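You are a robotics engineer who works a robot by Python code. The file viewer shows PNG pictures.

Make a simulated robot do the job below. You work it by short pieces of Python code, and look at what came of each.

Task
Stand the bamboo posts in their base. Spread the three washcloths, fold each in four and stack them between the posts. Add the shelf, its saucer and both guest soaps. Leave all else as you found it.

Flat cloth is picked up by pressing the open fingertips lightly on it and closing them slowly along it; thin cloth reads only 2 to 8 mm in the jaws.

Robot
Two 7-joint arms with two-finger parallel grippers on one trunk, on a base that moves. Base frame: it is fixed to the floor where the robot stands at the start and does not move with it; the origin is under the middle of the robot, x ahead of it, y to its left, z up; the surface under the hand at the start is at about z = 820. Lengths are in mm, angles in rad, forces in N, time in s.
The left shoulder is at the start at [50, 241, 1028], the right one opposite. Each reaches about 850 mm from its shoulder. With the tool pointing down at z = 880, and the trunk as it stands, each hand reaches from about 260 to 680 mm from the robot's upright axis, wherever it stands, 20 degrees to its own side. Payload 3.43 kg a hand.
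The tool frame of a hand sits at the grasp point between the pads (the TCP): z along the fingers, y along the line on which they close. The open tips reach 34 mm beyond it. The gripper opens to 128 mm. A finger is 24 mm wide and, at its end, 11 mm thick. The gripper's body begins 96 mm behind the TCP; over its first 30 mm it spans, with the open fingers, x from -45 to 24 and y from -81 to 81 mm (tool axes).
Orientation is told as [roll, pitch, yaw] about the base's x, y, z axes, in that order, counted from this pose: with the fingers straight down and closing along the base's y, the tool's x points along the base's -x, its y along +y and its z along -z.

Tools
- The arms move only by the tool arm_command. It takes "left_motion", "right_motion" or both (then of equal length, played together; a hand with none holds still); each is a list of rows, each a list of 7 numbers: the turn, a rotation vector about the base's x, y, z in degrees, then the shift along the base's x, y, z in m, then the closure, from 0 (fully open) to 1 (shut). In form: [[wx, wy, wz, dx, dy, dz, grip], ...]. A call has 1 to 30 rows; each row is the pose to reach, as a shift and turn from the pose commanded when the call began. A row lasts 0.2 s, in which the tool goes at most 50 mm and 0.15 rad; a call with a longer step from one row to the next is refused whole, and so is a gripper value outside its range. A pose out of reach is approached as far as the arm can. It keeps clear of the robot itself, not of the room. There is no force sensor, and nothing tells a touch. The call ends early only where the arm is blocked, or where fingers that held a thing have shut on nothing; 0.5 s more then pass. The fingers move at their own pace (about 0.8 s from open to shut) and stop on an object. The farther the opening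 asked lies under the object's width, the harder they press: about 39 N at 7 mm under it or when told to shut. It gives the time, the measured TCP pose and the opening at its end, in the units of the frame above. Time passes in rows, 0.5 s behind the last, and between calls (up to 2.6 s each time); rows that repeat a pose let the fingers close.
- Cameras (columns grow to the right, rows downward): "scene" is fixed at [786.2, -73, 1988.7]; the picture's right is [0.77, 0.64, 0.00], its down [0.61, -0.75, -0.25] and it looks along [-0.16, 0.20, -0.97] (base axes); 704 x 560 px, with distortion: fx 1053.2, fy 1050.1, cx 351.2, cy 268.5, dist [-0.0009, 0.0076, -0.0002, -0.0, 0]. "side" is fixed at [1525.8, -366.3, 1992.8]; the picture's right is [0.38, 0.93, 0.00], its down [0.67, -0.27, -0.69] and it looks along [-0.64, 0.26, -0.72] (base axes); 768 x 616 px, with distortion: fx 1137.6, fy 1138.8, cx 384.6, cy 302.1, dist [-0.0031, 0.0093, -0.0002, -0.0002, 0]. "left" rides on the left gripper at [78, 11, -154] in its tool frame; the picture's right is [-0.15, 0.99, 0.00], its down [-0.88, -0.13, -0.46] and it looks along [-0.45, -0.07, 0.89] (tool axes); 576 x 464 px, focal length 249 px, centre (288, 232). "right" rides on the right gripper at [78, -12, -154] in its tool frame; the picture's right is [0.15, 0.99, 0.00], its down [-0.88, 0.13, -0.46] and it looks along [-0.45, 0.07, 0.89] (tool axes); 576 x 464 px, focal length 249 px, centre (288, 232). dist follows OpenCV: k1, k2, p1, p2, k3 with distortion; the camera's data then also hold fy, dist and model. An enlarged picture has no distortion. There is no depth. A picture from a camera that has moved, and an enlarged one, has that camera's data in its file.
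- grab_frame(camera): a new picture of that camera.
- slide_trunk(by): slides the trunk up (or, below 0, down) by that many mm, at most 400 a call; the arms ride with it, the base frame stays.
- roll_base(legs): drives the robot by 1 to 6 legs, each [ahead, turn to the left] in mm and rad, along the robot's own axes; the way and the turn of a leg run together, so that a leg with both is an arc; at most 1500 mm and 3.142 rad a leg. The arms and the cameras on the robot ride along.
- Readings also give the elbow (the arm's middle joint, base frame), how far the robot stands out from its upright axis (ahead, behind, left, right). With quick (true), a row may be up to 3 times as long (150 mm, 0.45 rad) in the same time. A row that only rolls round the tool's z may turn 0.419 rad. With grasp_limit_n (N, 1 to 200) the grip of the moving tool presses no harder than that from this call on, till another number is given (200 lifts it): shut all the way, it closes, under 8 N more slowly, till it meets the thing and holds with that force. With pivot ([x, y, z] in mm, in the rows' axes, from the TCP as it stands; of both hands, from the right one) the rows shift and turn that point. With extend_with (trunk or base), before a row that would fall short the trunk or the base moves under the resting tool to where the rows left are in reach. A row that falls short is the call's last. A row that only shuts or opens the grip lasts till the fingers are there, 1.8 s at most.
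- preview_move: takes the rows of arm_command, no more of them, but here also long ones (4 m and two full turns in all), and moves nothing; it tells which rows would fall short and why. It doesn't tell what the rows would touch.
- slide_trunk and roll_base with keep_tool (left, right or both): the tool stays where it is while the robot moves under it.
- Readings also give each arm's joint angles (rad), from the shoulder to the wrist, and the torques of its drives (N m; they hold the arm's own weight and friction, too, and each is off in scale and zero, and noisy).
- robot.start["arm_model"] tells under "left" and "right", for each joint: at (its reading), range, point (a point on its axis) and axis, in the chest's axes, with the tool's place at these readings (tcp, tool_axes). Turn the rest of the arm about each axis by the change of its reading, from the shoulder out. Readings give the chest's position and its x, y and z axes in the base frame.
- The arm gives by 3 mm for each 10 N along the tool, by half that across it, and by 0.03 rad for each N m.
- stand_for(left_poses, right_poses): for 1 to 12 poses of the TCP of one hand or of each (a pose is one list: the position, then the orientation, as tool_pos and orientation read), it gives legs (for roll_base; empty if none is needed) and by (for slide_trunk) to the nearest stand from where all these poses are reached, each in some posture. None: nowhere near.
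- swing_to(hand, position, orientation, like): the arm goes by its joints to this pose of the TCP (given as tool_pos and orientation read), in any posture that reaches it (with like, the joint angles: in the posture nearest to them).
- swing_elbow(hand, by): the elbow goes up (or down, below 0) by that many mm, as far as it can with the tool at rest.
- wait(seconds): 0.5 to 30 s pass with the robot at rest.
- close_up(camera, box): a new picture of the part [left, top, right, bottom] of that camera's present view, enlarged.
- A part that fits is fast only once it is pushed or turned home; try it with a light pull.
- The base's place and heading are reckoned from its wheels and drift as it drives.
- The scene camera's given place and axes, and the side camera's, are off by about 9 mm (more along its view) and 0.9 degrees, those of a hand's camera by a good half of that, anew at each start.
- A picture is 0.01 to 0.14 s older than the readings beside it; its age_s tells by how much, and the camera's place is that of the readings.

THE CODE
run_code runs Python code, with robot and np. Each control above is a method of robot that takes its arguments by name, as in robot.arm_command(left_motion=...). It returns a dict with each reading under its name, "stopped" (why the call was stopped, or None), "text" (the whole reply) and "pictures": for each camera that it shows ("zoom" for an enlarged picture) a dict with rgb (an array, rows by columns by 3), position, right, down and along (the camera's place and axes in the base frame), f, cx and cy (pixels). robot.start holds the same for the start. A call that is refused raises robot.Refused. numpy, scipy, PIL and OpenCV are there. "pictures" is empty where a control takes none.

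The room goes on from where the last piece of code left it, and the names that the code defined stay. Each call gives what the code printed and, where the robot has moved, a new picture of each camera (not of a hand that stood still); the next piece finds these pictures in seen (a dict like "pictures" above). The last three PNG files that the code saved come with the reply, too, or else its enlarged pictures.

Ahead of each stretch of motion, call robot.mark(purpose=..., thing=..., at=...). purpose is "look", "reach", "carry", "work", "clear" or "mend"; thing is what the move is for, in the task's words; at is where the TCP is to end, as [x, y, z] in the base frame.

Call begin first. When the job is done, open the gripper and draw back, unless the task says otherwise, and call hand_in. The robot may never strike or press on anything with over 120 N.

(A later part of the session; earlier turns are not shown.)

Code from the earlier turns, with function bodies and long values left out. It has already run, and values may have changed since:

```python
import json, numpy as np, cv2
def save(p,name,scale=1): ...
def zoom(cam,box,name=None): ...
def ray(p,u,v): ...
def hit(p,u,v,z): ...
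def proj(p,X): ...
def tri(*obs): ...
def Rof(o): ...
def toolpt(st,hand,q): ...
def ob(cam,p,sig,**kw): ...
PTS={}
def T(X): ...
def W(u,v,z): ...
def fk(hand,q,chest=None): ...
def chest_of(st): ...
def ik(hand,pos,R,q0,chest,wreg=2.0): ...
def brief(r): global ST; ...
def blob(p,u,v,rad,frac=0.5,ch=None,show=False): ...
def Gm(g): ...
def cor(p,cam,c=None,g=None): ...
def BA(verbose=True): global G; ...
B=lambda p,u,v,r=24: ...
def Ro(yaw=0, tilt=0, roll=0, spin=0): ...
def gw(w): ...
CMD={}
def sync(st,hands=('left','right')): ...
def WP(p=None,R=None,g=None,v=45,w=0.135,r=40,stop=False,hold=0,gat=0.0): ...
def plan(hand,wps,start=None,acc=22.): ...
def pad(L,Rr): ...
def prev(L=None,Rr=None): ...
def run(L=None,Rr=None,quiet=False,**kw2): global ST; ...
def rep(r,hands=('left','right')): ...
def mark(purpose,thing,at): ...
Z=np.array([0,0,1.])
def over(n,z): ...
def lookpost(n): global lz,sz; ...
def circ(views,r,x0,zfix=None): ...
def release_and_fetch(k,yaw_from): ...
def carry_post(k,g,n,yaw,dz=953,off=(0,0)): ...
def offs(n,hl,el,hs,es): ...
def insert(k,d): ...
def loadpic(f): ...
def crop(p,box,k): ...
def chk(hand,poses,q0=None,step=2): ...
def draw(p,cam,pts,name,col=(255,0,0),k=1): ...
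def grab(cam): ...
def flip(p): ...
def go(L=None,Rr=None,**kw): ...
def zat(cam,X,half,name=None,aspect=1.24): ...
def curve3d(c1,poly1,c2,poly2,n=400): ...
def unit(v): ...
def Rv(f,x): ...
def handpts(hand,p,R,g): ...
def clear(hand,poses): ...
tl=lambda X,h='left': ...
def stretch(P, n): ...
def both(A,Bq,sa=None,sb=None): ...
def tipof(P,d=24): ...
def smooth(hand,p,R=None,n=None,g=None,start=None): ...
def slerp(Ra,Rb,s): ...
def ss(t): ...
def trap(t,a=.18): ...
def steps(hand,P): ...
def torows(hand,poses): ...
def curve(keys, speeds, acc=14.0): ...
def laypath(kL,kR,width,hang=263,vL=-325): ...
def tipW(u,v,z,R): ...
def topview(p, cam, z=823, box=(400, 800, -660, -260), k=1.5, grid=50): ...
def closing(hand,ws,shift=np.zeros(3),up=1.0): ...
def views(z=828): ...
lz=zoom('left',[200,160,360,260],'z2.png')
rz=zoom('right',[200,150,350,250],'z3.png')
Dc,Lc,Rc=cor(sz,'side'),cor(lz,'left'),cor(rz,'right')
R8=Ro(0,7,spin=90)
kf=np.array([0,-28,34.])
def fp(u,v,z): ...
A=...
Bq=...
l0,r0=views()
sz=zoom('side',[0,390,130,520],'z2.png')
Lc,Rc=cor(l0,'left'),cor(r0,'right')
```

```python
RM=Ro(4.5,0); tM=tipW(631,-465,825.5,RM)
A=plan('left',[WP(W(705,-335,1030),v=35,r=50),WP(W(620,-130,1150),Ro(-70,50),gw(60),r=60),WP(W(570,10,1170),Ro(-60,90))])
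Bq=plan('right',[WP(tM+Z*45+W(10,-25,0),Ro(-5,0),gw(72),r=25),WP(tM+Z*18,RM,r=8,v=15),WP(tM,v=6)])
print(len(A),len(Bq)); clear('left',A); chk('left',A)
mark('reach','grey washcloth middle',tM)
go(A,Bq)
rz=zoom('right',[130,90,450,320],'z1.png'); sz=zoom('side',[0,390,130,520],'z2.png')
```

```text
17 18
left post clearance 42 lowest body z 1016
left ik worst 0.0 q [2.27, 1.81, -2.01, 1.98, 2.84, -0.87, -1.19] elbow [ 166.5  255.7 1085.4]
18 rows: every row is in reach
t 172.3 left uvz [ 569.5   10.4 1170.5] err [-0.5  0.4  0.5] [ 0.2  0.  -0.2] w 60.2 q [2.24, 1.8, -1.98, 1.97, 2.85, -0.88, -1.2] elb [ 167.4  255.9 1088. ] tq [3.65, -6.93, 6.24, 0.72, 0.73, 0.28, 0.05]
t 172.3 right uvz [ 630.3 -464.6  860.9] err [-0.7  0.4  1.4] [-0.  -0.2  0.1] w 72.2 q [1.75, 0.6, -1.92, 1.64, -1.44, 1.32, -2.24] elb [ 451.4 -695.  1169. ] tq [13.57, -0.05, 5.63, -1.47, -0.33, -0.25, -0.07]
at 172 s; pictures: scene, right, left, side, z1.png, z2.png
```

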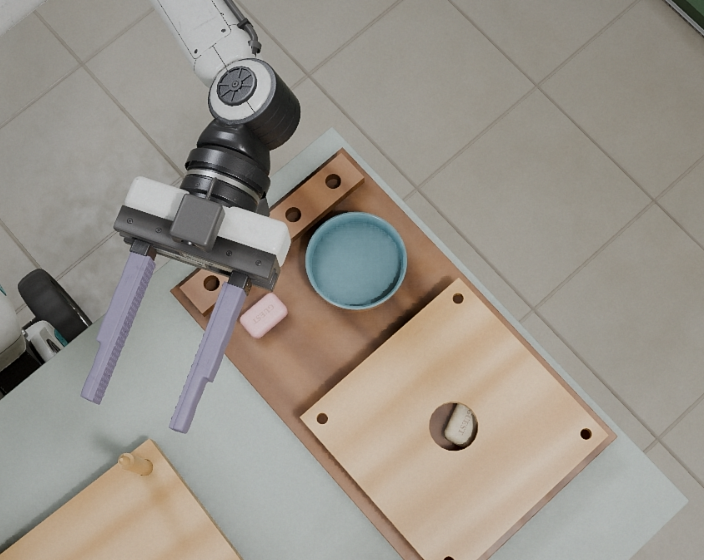

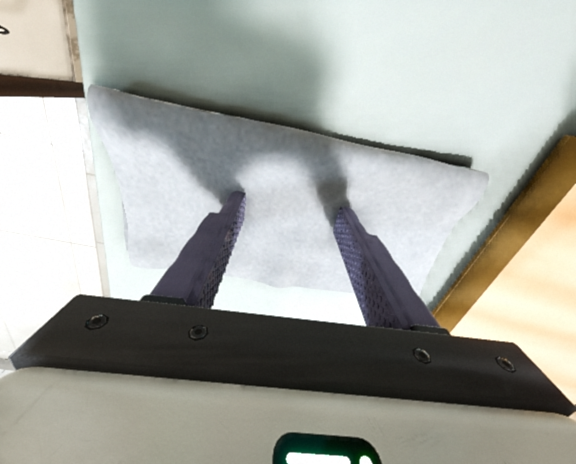

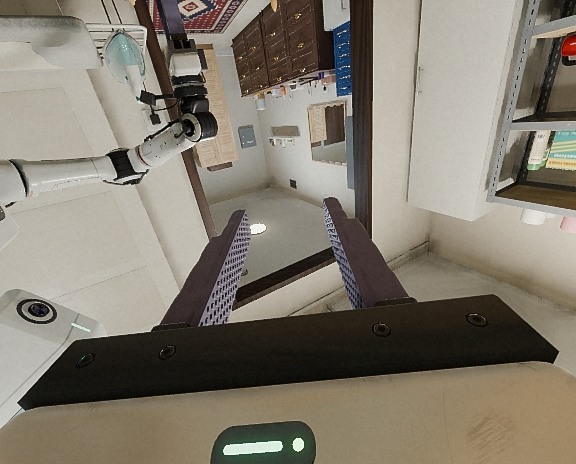

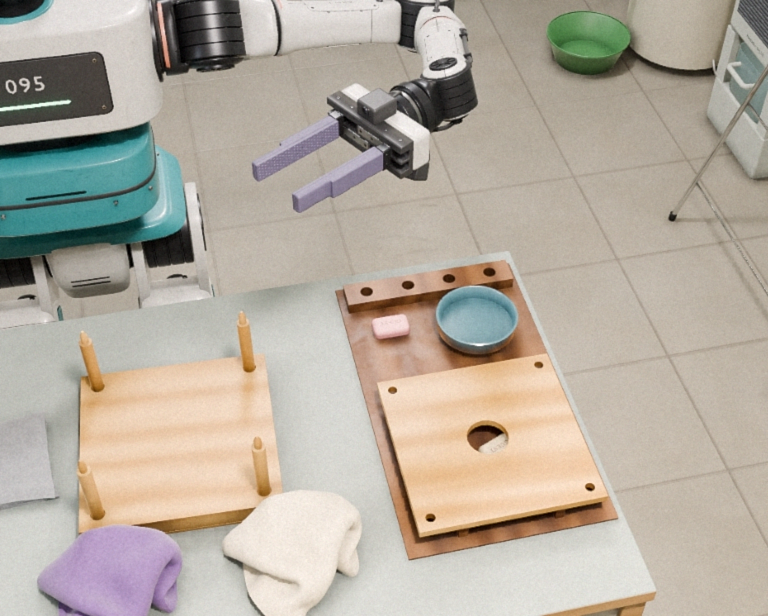

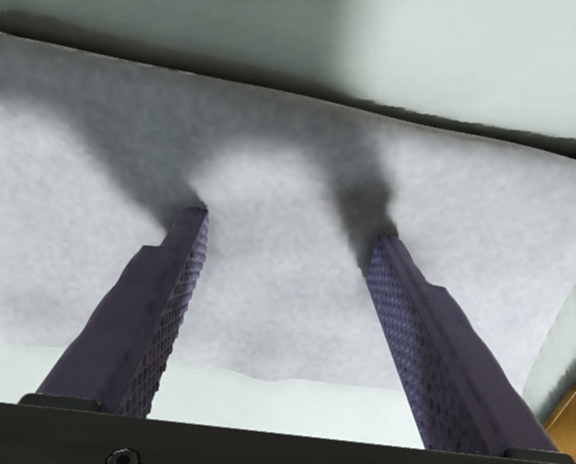

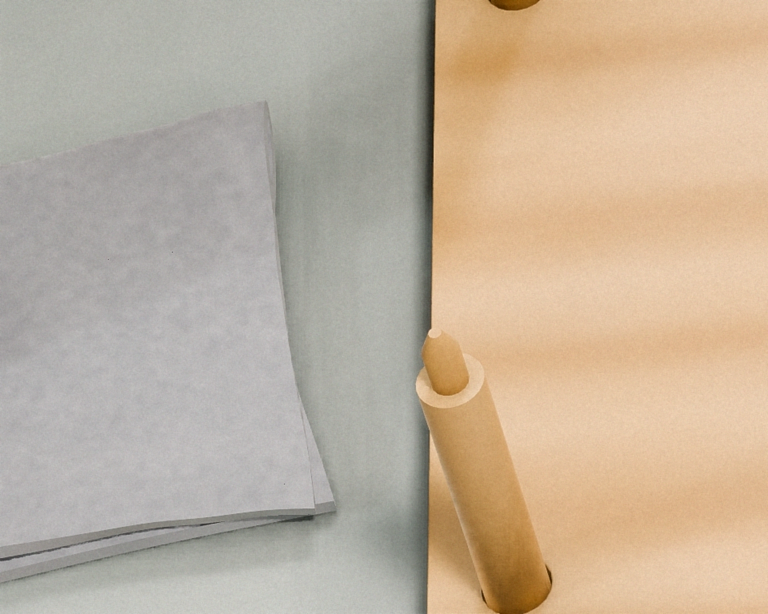

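```python
t0=topview(seen['right'],'right',828)
mark('work','grey washcloth second fold',CMD['right'][0])
Bq=closing('right',[65,58,51,44,37,30,23,16,0],up=-0.7)
run(None,Bq+[Bq[-1]],grasp_limit_n=25)
r0=grab('right'); save(np.hstack([t0,topview(r0,'right',828)]),'z1.png')
rz=zoom('right',[130,90,450,320],'z3.png'); sz=zoom('side',[0,390,130,520],'z2.png')
```

```text
t 176.5 right uvz [ 630.9 -464.4  861.1] err [-0.1  0.6  2.3] [-0.  -0.1  0.1] w 11.8 q [1.75, 0.59, -1.92, 1.63, -1.44, 1.32, -2.24] elb [ 451.4 -695.  1169. ] tq [13.18, -0.5, 5.15, -0.81, -0.11, -0.3, -0.05]
at 177 s; pictures: scene, right, left, side, z1.png, z3.png, z2.png
```

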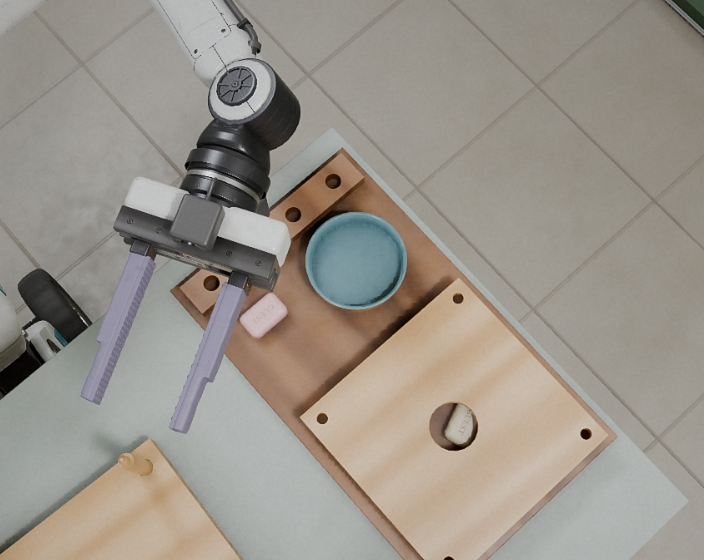

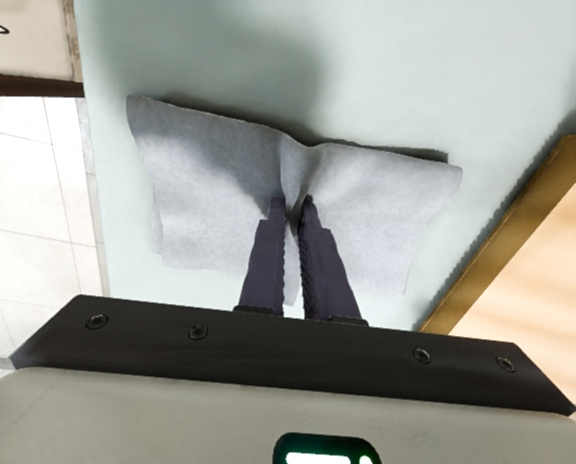

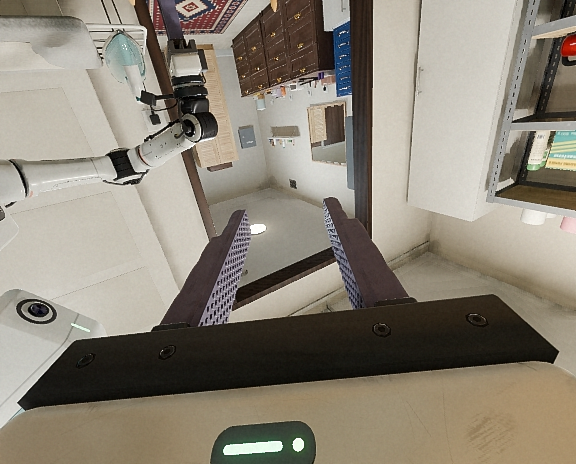

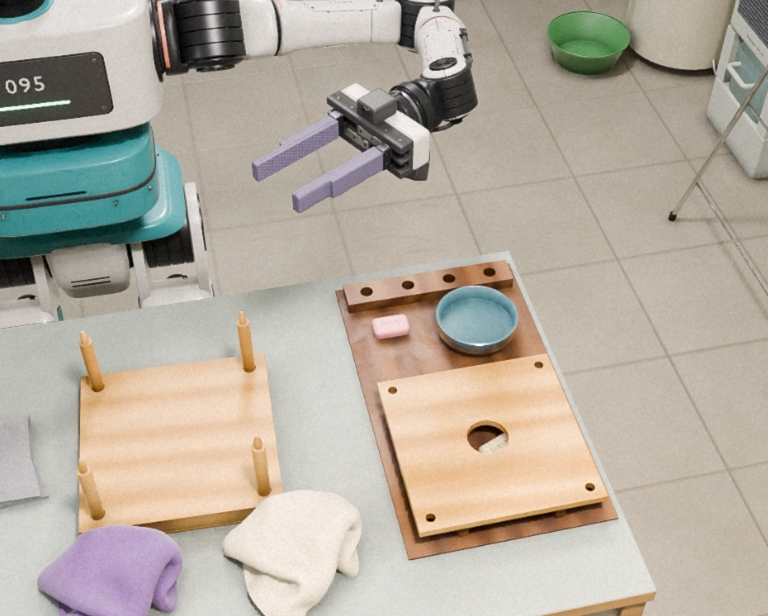

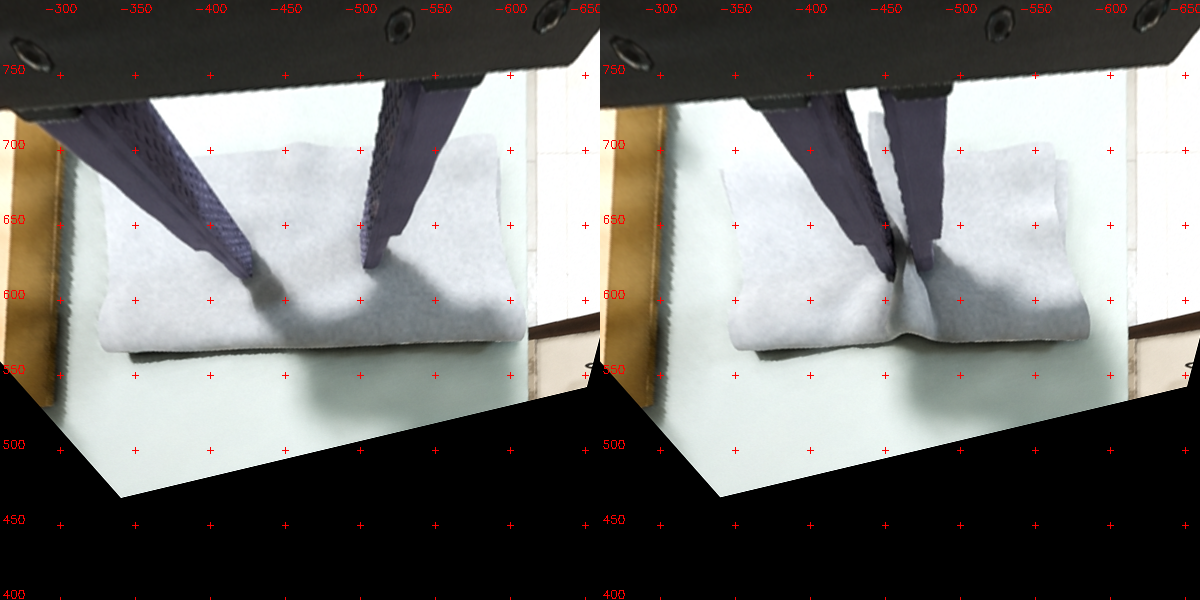

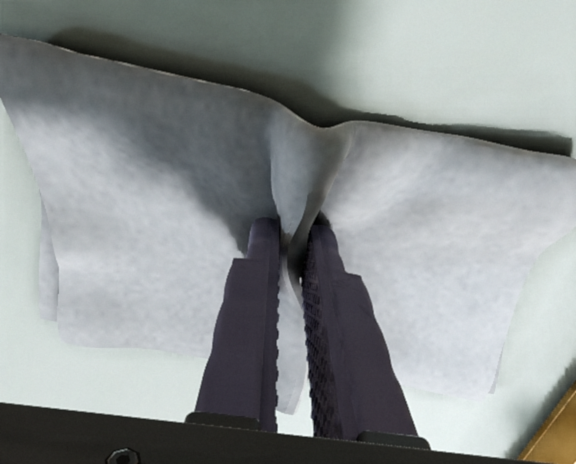

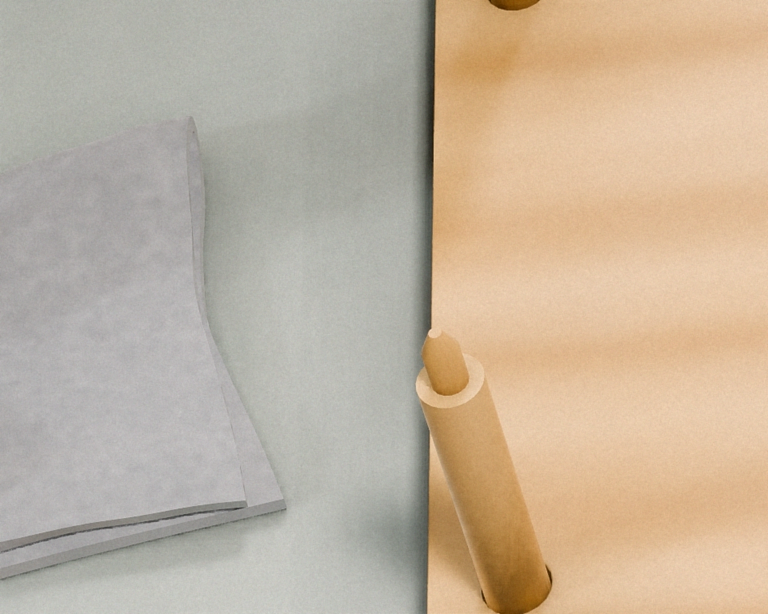

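```python
BC=np.mean([PTS[n] for n in ['b1','b2','b3','b4']],0); print(T(BC))
YB=np.degrees(np.arctan2(*(T(PTS['b3'])-T(PTS['b1']))[[1,0]])); print(YB)
def Bw(a,b,z):
    c,s=np.cos(np.radians(YB)),np.sin(np.radians(YB)); return np.r_[BC[:2],z]+W(a*c-b*s,a*s+b*c,0)
Rc_=Ro(YB,0,roll=12); p=CMD['right'][0].copy()
t=Bw(0,55,1020)-Rc_[:,2]*34
Bq=plan('right',[WP(p+Z*110,v=22,r=10),WP(p+Z*255+W(5,15,0),Ro(2,0,roll=3),v=30,r=70),WP(t+Z*60+W(0,-25,0),Rc_,v=30,r=45),WP(t,v=15)],acc=10)
print(len(Bq),[T(x[0]+x[1][:,2]*34).round().tolist() for x in Bq]); chk('right',Bq)
mark('carry','grey washcloth',t)
go(None,Bq)
sz=zat('side',t-Z*80,130,'z1.png'); rz=zoom('right',[150,40,450,290],'z2.png')
```

```text
[ 654.1 -173.   849. ]
-2.566528550110178
25 [[631.0, -465.0, 835.0], [631.0, -465.0, 855.0], [631.0, -465.0, 876.0], [631.0, -465.0, 898.0], [631.0, -465.0, 919.0], [631.0, -464.0, 941.0], [632.0, -461.0, 969.0], [633.0, -458.0, 998.0], [634.0, -453.0, 1027.0], [636.0, -441.0, 1054.0], [638.0, -418.0, 1072.0], [640.0, -389.0, 1079.0], [642.0, -359.0, 1080.0], [644.0, -330.0, 1080.0], [646.0, -300.0, 1080.0], [648.0, -270.0, 1080.0], [650.0, -240.0, 1080.0], [652.0, -211.0, 1080.0], [654.0, -181.0, 1080.0], [655.0, -157.0, 1074.0], [656.0, -144.0, 1065.0], [656.0, -134.0, 1054.0], [657.0, -127.0, 1041.0], [657.0, -121.0, 1028.0], [657.0, -118.0, 1020.0]]
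right ik worst 6.7 q [1.9, -0.38, -1.57, 0.54, -1.19, 1.58, -2.16] elbow [ 457.2 -403.3 1218.4]
25 rows: right hand would fall short: row 20, 21, 22, 23, 24, 25 (row 20: the arm would meet the robot's body; short by 15.0 mm and 0.017 rad; no clear posture reaches the last pose from here; it does with the base 100.0 mm ahead and 0.0 to the left; it does with the tool turned by [0.262, -0.052, 0.0] rad about the base axes; with extend_with the robot looks for a place from which the rows are in reach)
Traceback (most recent call last):
  File "code71", line 11, in <module>
    go(None,Bq)
    ~~^^^^^^^^^
  File "code36", line 4, in go
    assert 'every row' in pv['text'], 'preview'
           ^^^^^^^^^^^^^^^^^^^^^^^^^
AssertionError: preview
at 177 s; pictures: scene, side
```

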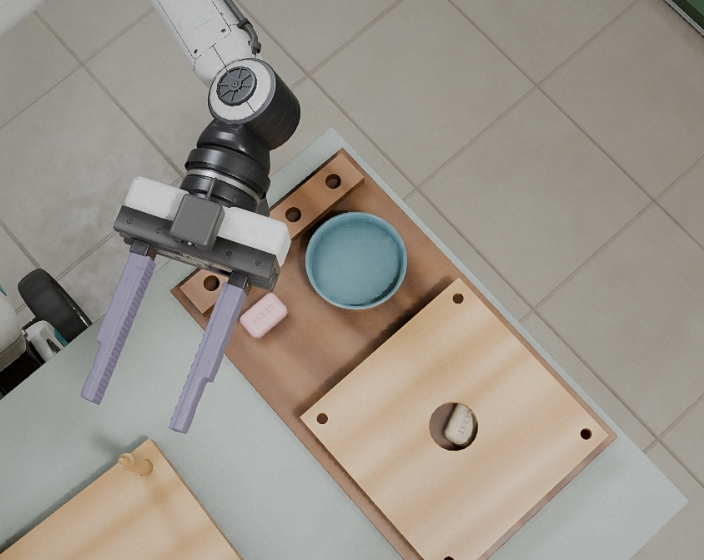

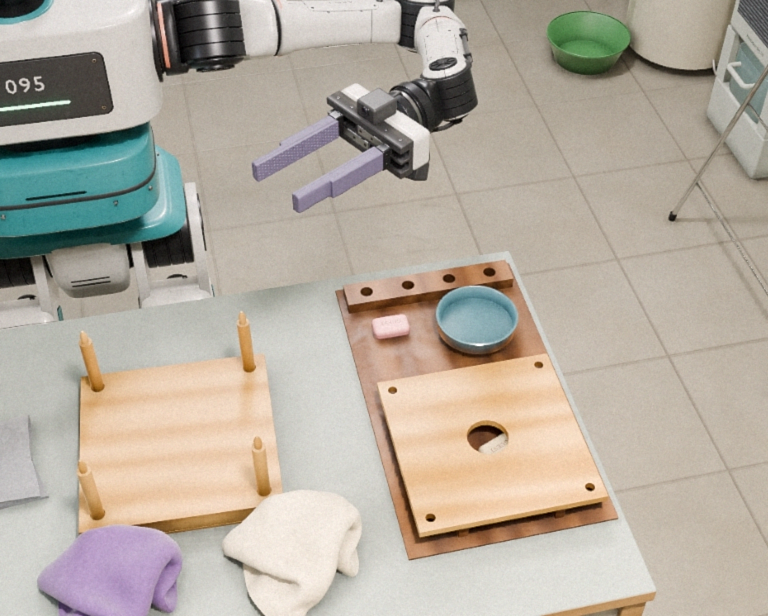

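```python
Rc_=Ro(YB,0,roll=35)
def tp(X,R): return X-R[:,2]*34
p=CMD['right'][0].copy(); Rm=Ro(2,0,roll=12)
t=tp(Bw(0,70,1010),Rc_)
Bq=plan('right',[WP(p+Z*110,v=22,r=10),WP(tp(W(636,-450,1082),Rm),Rm,v=30,r=70),WP(tp(Bw(0,35,1076),Rc_),Rc_,v=30,r=45),WP(t,v=15)],acc=10)
chk('right',Bq)
mark('carry','grey washcloth',t)
go(None,Bq)
sz=zat('side',t-Z*80,130,'z1.png'); rz=zoom('right',[100,40,400,290],'z2.png')
```

```text
right ik worst 0.0 q [1.82, -0.02, -1.61, 1.06, -1.05, 1.1, -2.08] elbow [ 490.2 -510.8 1202.8]
26 rows: every row is in reach
t 182.2 right uvz [ 655.7 -122.3 1037.4] err [-0.7  0.3 -0.5] [ 0.1 -0.  -0.2] w 10.1 q [1.82, -0.02, -1.61, 1.07, -1.05, 1.1, -2.08] elb [ 490.7 -511.4 1203. ] tq [16.05, 2.74, 5.9, -1.26, 0.33, -0.74, 0.03]
at 182 s; pictures: scene, right, left, side, z1.png, z2.png
```

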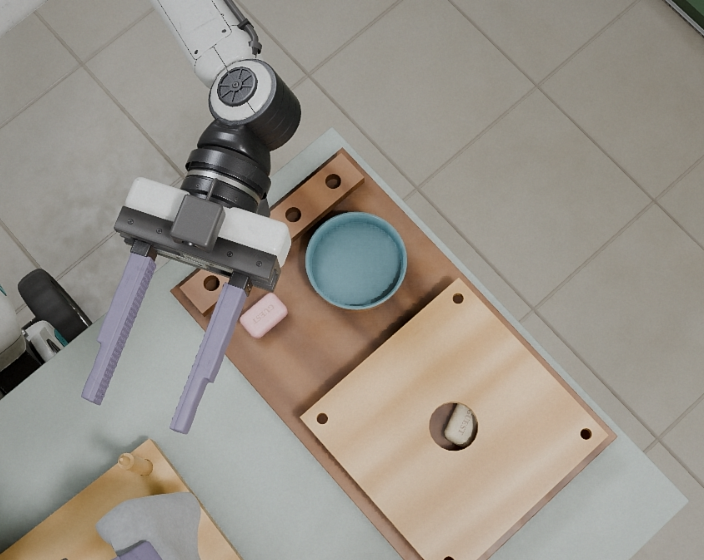

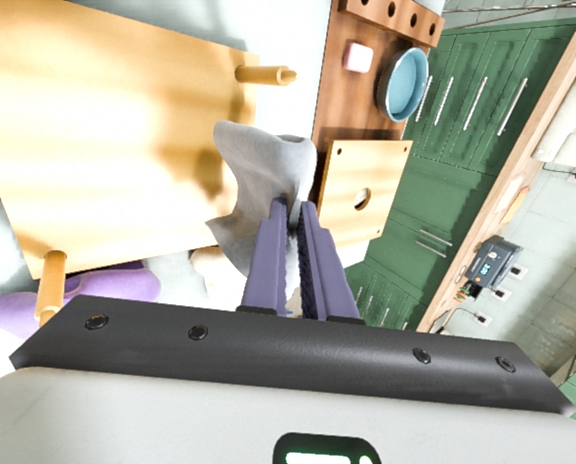

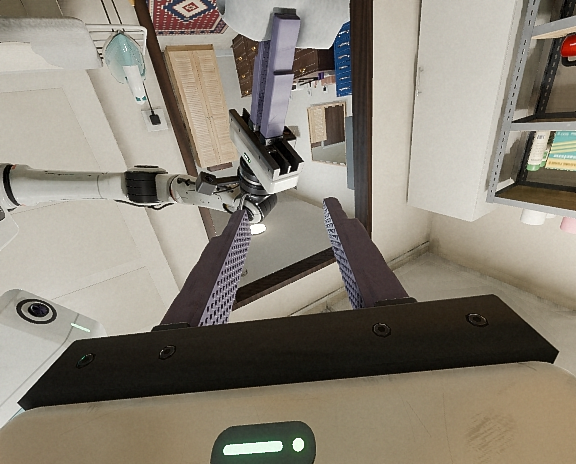

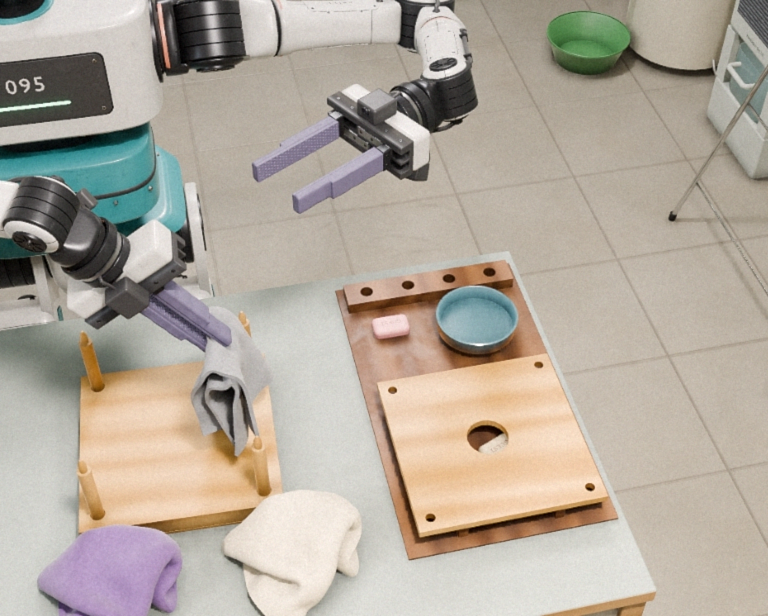

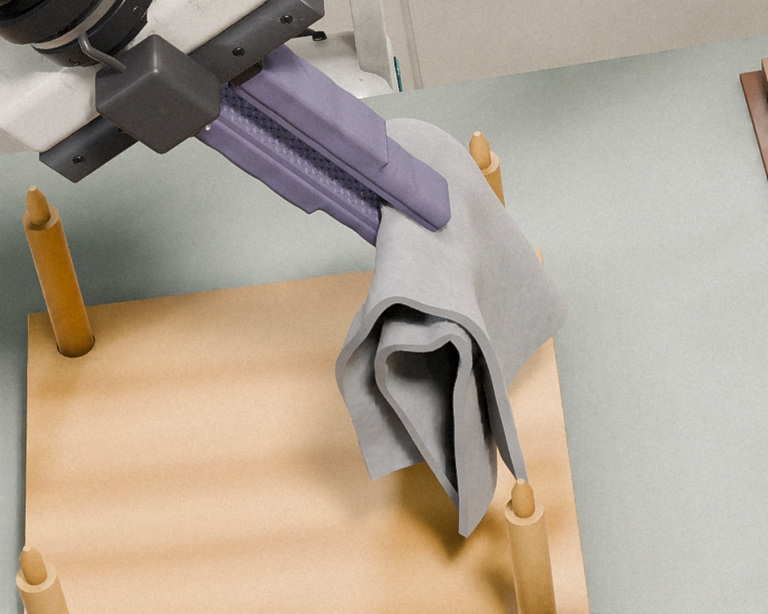

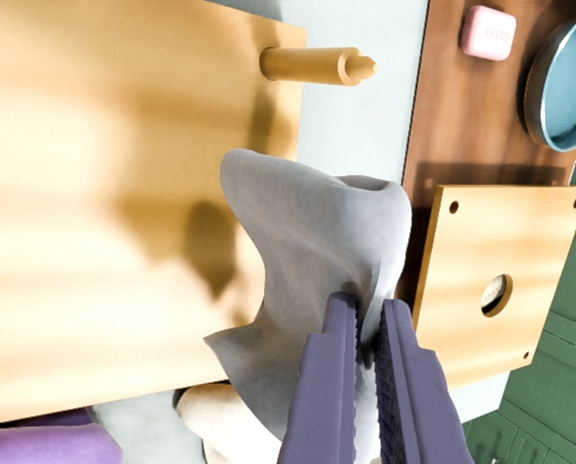

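```python
cz=zoom('scene',[70,450,230,560],'z1.png')
Dc,Rc,Sc=cor(sz,'side'),cor(rz,'right'),cor(cz,'scene')
x=tri((Dc,372,478),(Rc,205,339)); print('right far',T(x[0]),x[1])
def rayline(c,uv,zs): print(uv,[T(hit(c,*uv,z)).round().tolist() for z in zs])
rayline(Dc,(463,535),(880,900,920)); rayline(Dc,(520,482),(880,900,920,940)); rayline(Dc,(563,322),(900,920,940)); rayline(Rc,(228,152),(900,920,940))
print(T(tipof(CMD['right'],34)))
```

```text
right far [ 706.  -139.   909.3] [0.2, 0.2]
(463, 535) [[722.0, -105.0, 880.0], [737.0, -105.0, 900.0], [752.0, -105.0, 920.0]]
(520, 482) [[699.0, -78.0, 880.0], [715.0, -78.0, 900.0], [730.0, -79.0, 920.0], [745.0, -79.0, 940.0]]
(563, 322) [[631.0, -47.0, 900.0], [648.0, -48.0, 920.0], [664.0, -49.0, 940.0]]
(228, 152) [[605.0, -119.0, 900.0], [603.0, -127.0, 920.0], [600.0, -134.0, 940.0]]
[ 657.3 -103.1 1010. ]
at 182 s; pictures: z1.png
```

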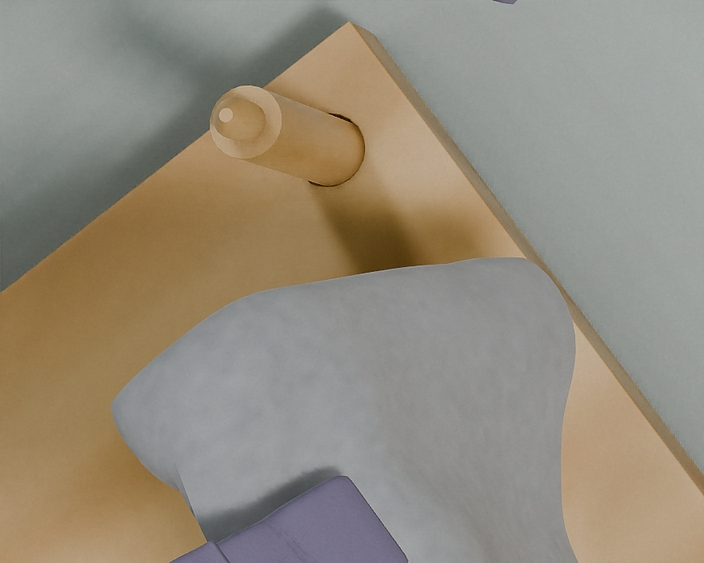

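```python
def layfold(zb,a0=-3,bend=-36):
    b=(T(tipof(CMD['right'],34))-T(BC))[1]; z0=tipof(CMD['right'],34)[2]
    K=curve([[a0,b,z0,35],[a0,98,zb+140,40],[a0,85,zb+112,40],[a0,30,zb+78,42],[a0,-10,zb+50,44],[a0,bend,zb+25,45]],[14,14,14,16,14,7],acc=8)
    return [(tp(Bw(a,b,z),Ro(YB,0,roll=r_)),Ro(YB,0,roll=r_),1.0) for a,b,z,r_ in K]
Bq=layfold(849); chk('right',Bq); clear('right',Bq)
mark('carry','grey washcloth',Bq[-1][0])
go(None,Bq)
sz=zat('side',BC+Z*30,140,'z1.png')
```

```text
right ik worst 0.0 q [1.51, 0.43, -1.68, 1.5, -1.14, 0.77, -2.27] elbow [ 477.4 -648.4 1106.8]
right post clearance 52 lowest body z 916
17 rows: every row is in reach
t 186.2 right uvz [ 647.8 -233.1  897.3] err [-0.7 -0.2 -0.7] [-0.1 -0.2  0. ] w 9.8 q [1.5, 0.43, -1.67, 1.5, -1.16, 0.77, -2.27] elb [ 476.5 -649.4 1105. ] tq [15.39, 0.0, 7.38, -0.35, 0.37, -0.57, -0.04]
at 186 s; pictures: scene, right, side, z1.png
```

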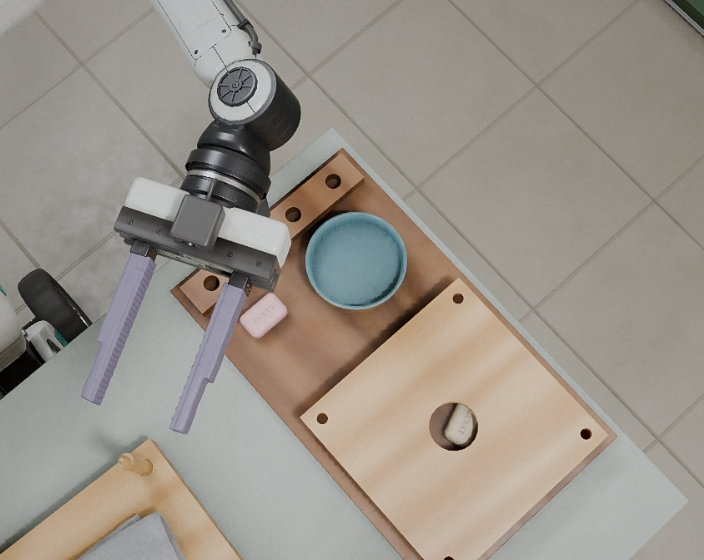

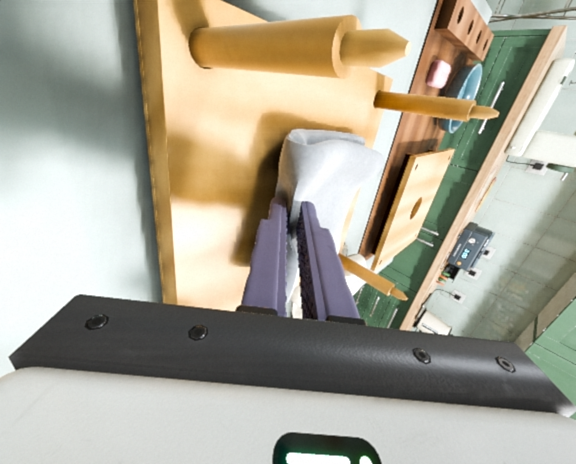

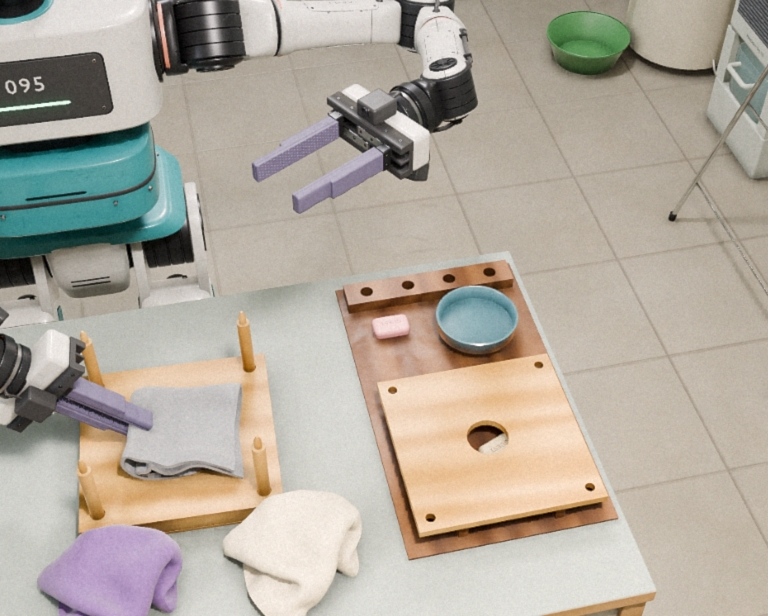

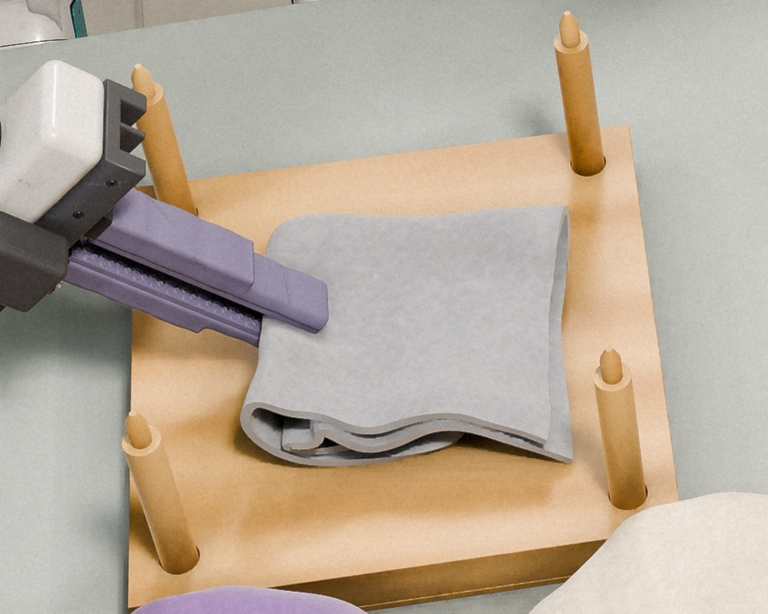

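```python
sz=zoom('side',[115,400,255,500],'z1.png'); cz=zoom('scene',[60,480,200,560],'z2.png'); rz=zoom('right',[240,100,400,260],'z3.png')
```

```text
at 186 s; pictures: z1.png, z2.png, z3.png
```

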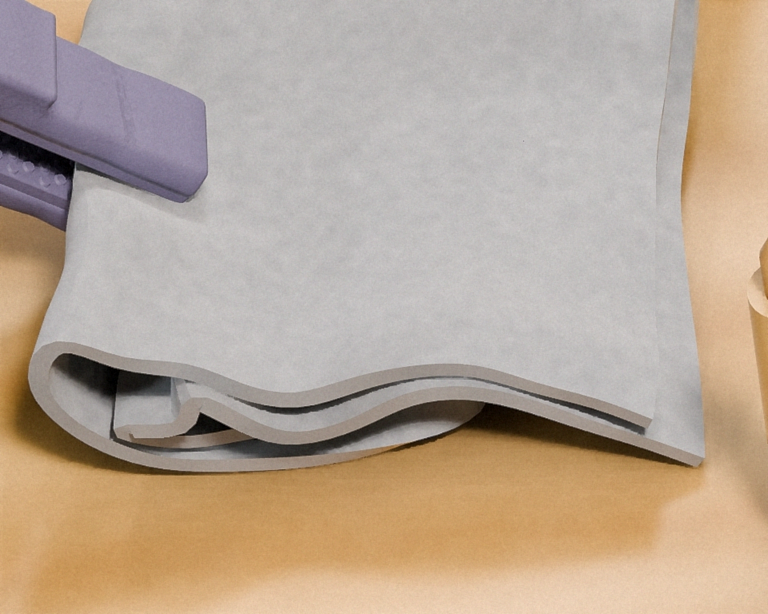

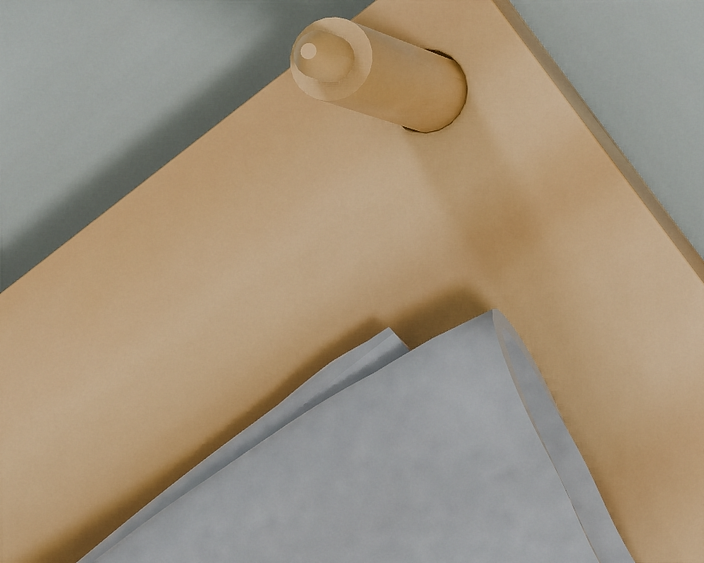

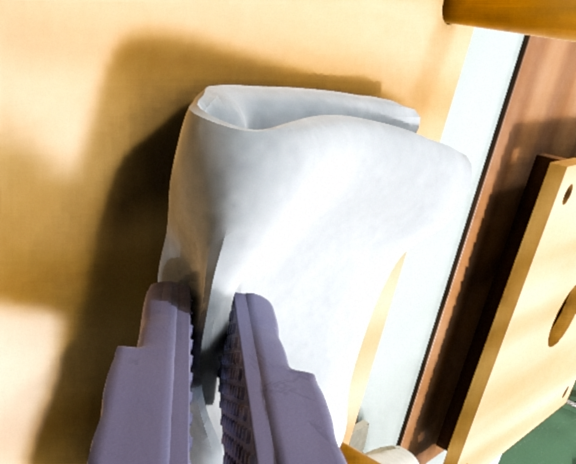

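```python
def rollposes(K,g=1.0): return [(tp(Bw(a,b,z),Ro(YB,0,roll=r_)),Ro(YB,0,roll=r_),g) for a,b,z,r_ in K]
K=curve([[-3,-36,874,45],[-4,-5,925,45],[-6,50,985,47],[-8,120,992,50],[-8,160,975,52],[-8,166,945,52]],[12,22,24,22,14,7],acc=8)
Bq=rollposes(K); chk('right',Bq); clear('right',Bq)
mark('mend','grey washcloth',Bq[-1][0])
go(None,Bq)
sz=zat('side',Bq[-1][0]-Z*60,120,'z1.png'); cz=zoom('scene',[110,400,310,560],'z2.png')
```

```text
right ik worst 0.0 q [1.55, -0.12, -1.59, 1.02, -1.11, 0.74, -2.19] elbow [ 496.1 -481.1 1119.5]
right post clearance 55 lowest body z 923
17 rows: every row is in reach
t 190.0 right uvz [651.9 -33.7 965.4] err [-0.5 -0.1 -0.5] [ 0.  -0.2  0. ] w 9.7 q [1.54, -0.12, -1.6, 1.03, -1.1, 0.73, -2.2] elb [ 496.1 -482.2 1121. ] tq [15.75, 0.41, 6.25, -0.2, 0.37, -0.84, -0.02]
at 190 s; pictures: scene, right, side, z1.png, z2.png
```

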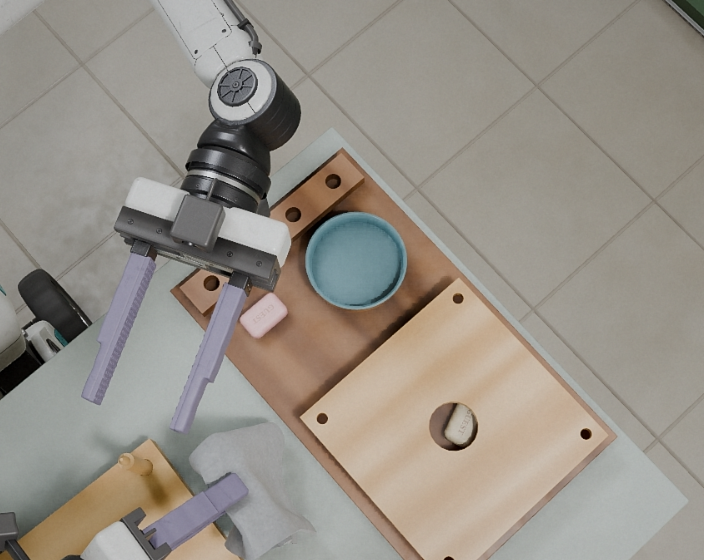

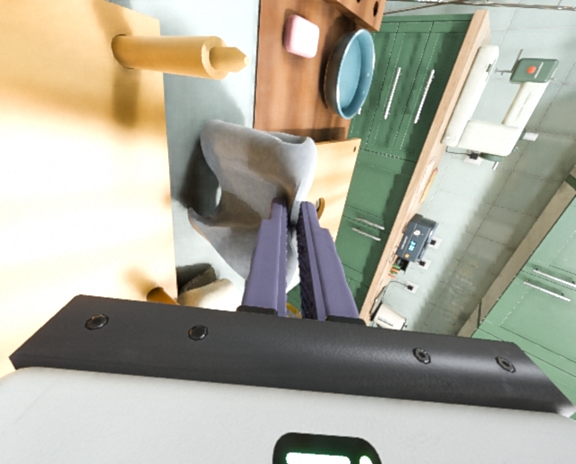

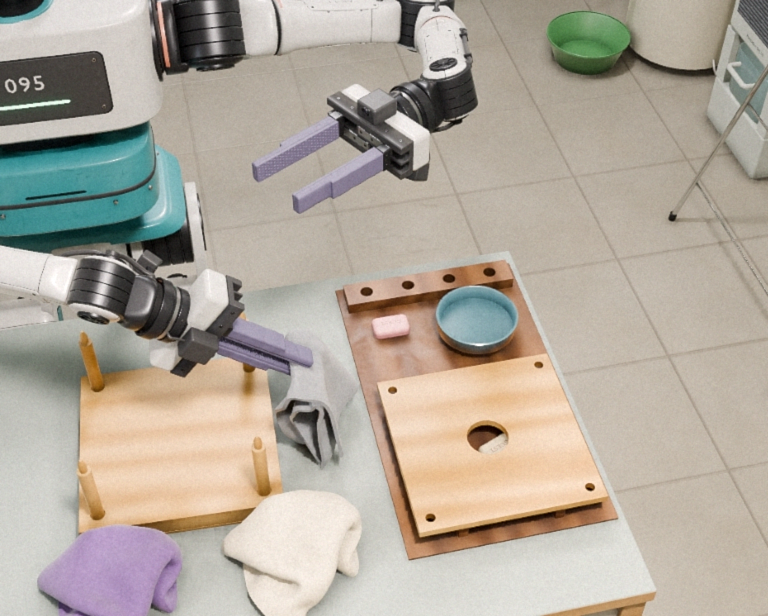

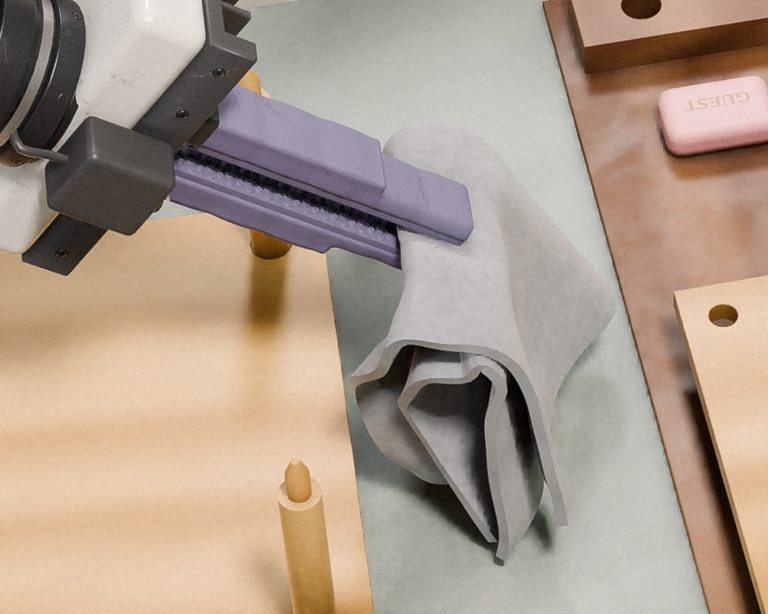

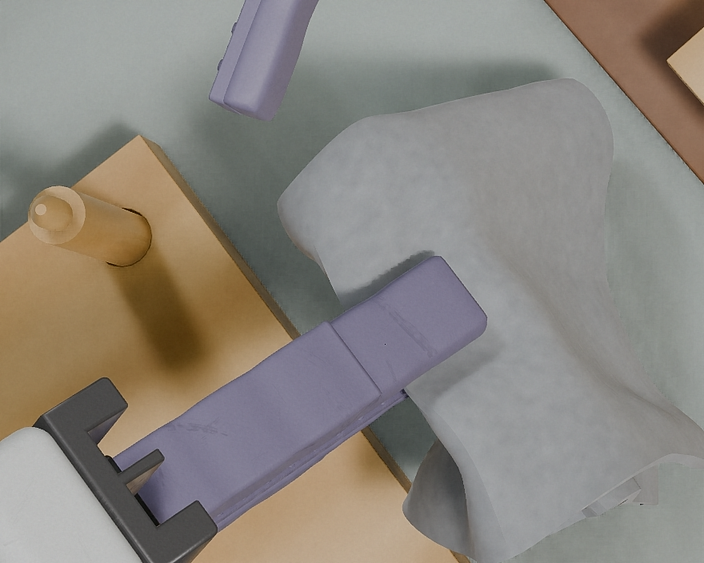

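```python
rz=zoom('right',[150,100,340,290],'z1.png')
Dc,Rc,Sc=cor(sz,'side'),cor(rz,'right'),cor(cz,'scene')
x=tri((Dc,351,378),(Sc,403,510)); print(T(x[0]),x[1],proj(Rc,x[0]))
for uv in [(445,483),(400,465),(497,560),(493,541)]:
    print(uv,[(T(hit(Dc,*uv,z)).round().tolist(),proj(Rc,hit(Dc,*uv,z)).round().tolist()) for z in (822,840,860)])
```

```text
[682.9 -52.3 904.7] [0.7, 0.7] [208.3 353.4]
(445, 483) [([678.0, -19.0, 822.0], [151.0, 237.0]), ([692.0, -20.0, 840.0], [175.0, 281.0]), ([707.0, -21.0, 860.0], [203.0, 331.0])]
(400, 465) [([665.0, -35.0, 822.0], [113.0, 216.0]), ([679.0, -36.0, 840.0], [139.0, 263.0]), ([694.0, -37.0, 860.0], [169.0, 317.0])]
(497, 560) [([720.0, -5.0, 822.0], [183.0, 312.0]), ([733.0, -6.0, 840.0], [204.0, 351.0]), ([747.0, -8.0, 860.0], [229.0, 395.0])]
(493, 541) [([710.0, -5.0, 822.0], [182.0, 294.0]), ([723.0, -6.0, 840.0], [204.0, 334.0]), ([738.0, -8.0, 860.0], [229.0, 379.0])]
at 190 s; pictures: z1.png
```

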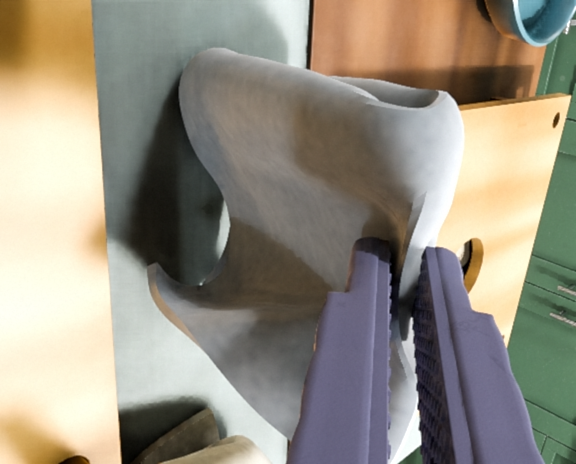

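```python
K=curve([[-8,166,945,52],[-6,150,985,52],[-3,80,1000,45],[0,-60,1000,30],[3,-165,992,17],[3,-195,965,13],[3,-197,944,12]],[12,20,32,32,22,12,7],acc=8)
Bq=rollposes(K); chk('right',Bq); clear('right',Bq)
mark('mend','grey washcloth',Bq[-1][0])
go(None,Bq)
sz=zoom('side',[0,330,170,510],'z1.png'); rz=zoom('right',[180,100,420,300],'z2.png')
```

```text
right ik worst 0.0 q [1.9, 0.47, -1.79, 1.49, -1.16, 1.35, -2.15] elbow [ 458.8 -661.4 1216.2]
right post clearance 74 lowest body z 977
20 rows: every row is in reach
t 194.8 right uvz [ 647.6 -376.7  977.1] err [-0.4  0.3 -0.2] [ 0.1 -0.  -0.1] w 8.2 q [1.9, 0.47, -1.8, 1.5, -1.16, 1.35, -2.15] elb [ 458.1 -661.5 1216. ] tq [15.04, 1.13, 6.46, -1.56, -0.04, -0.23, 0.0]
at 196 s; pictures: scene, right, side, z1.png, z2.png
```

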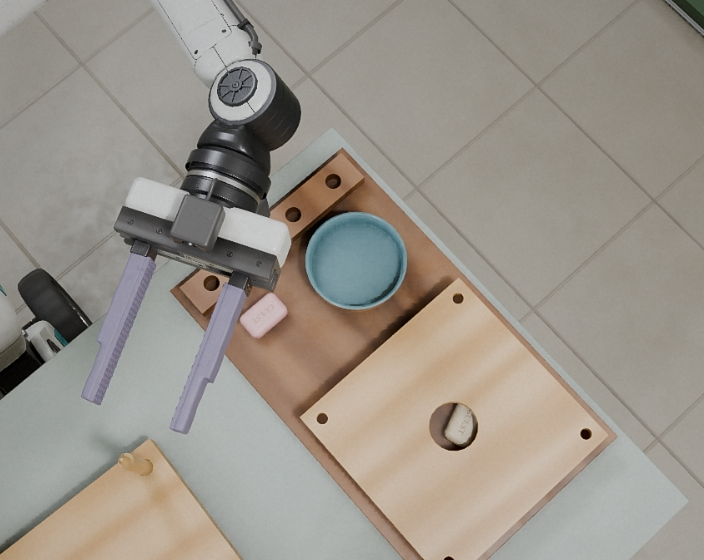

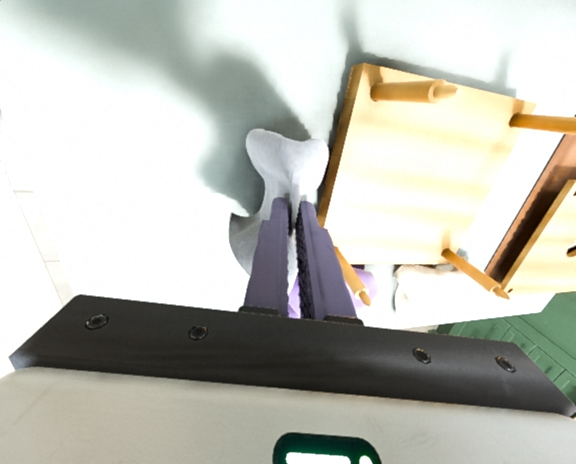

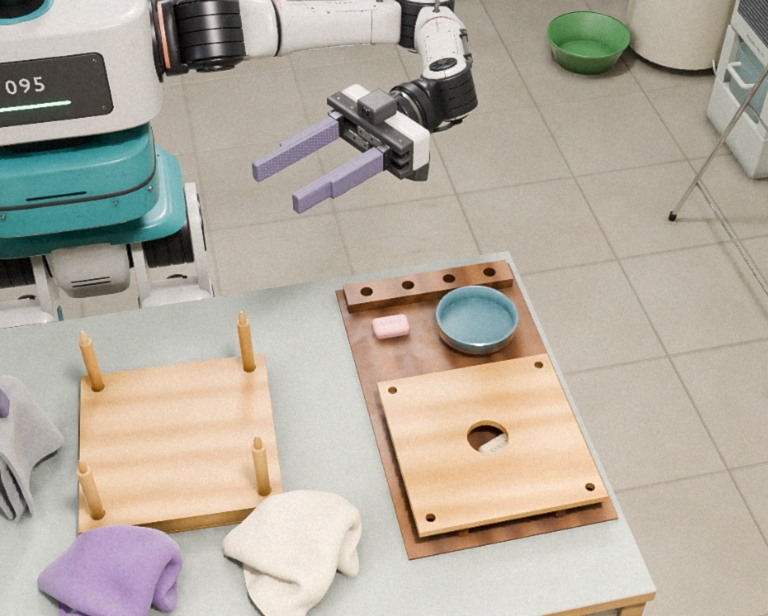

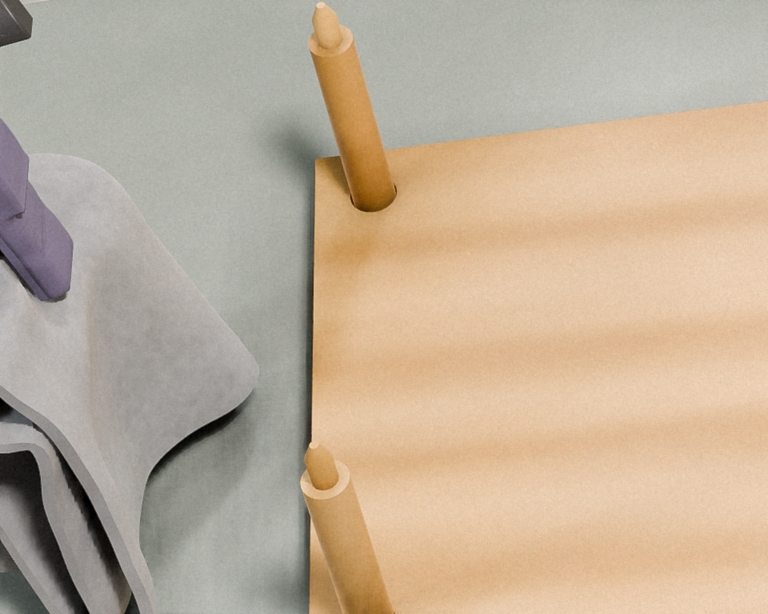

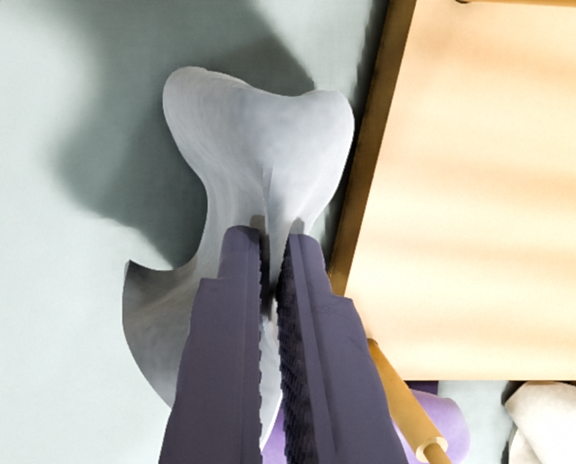

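```python
Dc,Rc=cor(sz,'side'),cor(rz,'right')
x=tri((Dc,256,372),(Rc,338,95)); print('near corner',T(x[0]),x[1])
print('tip',T(tipof(CMD['right'],34)))
def sweepL(K):
    out=[]
    for a,b,z,r_,t_ in K:
        R=Ro(YB,t_,roll=r_); out.append((tp(Bw(a,b,z),R),R,1.0))
    return out
K=curve([[3,-197,944,12,0],[6,-150,938,12,0],[8,-85,932,10,2],[5,-25,903,6,8],[2,20,878,3,14],[2,38,869,2,16]],[10,16,18,16,12,6],acc=8)
Bq=sweepL(K); chk('right',Bq); clear('right',Bq); pv=prev(None,Bq)
```

```text
near corner [ 608.2 -313.4  828.1] [3.1, 3.1]
tip [ 648.3 -370.   944. ]
right ik worst 0.0 q [1.83, -0.36, -1.95, 1.0, -1.38, 1.22, -1.79] elbow [ 469.  -412.1 1191.7]
right post clearance 46 lowest body z 985
18 rows: every row is in reach
at 196 s; pictures: scene, side
```

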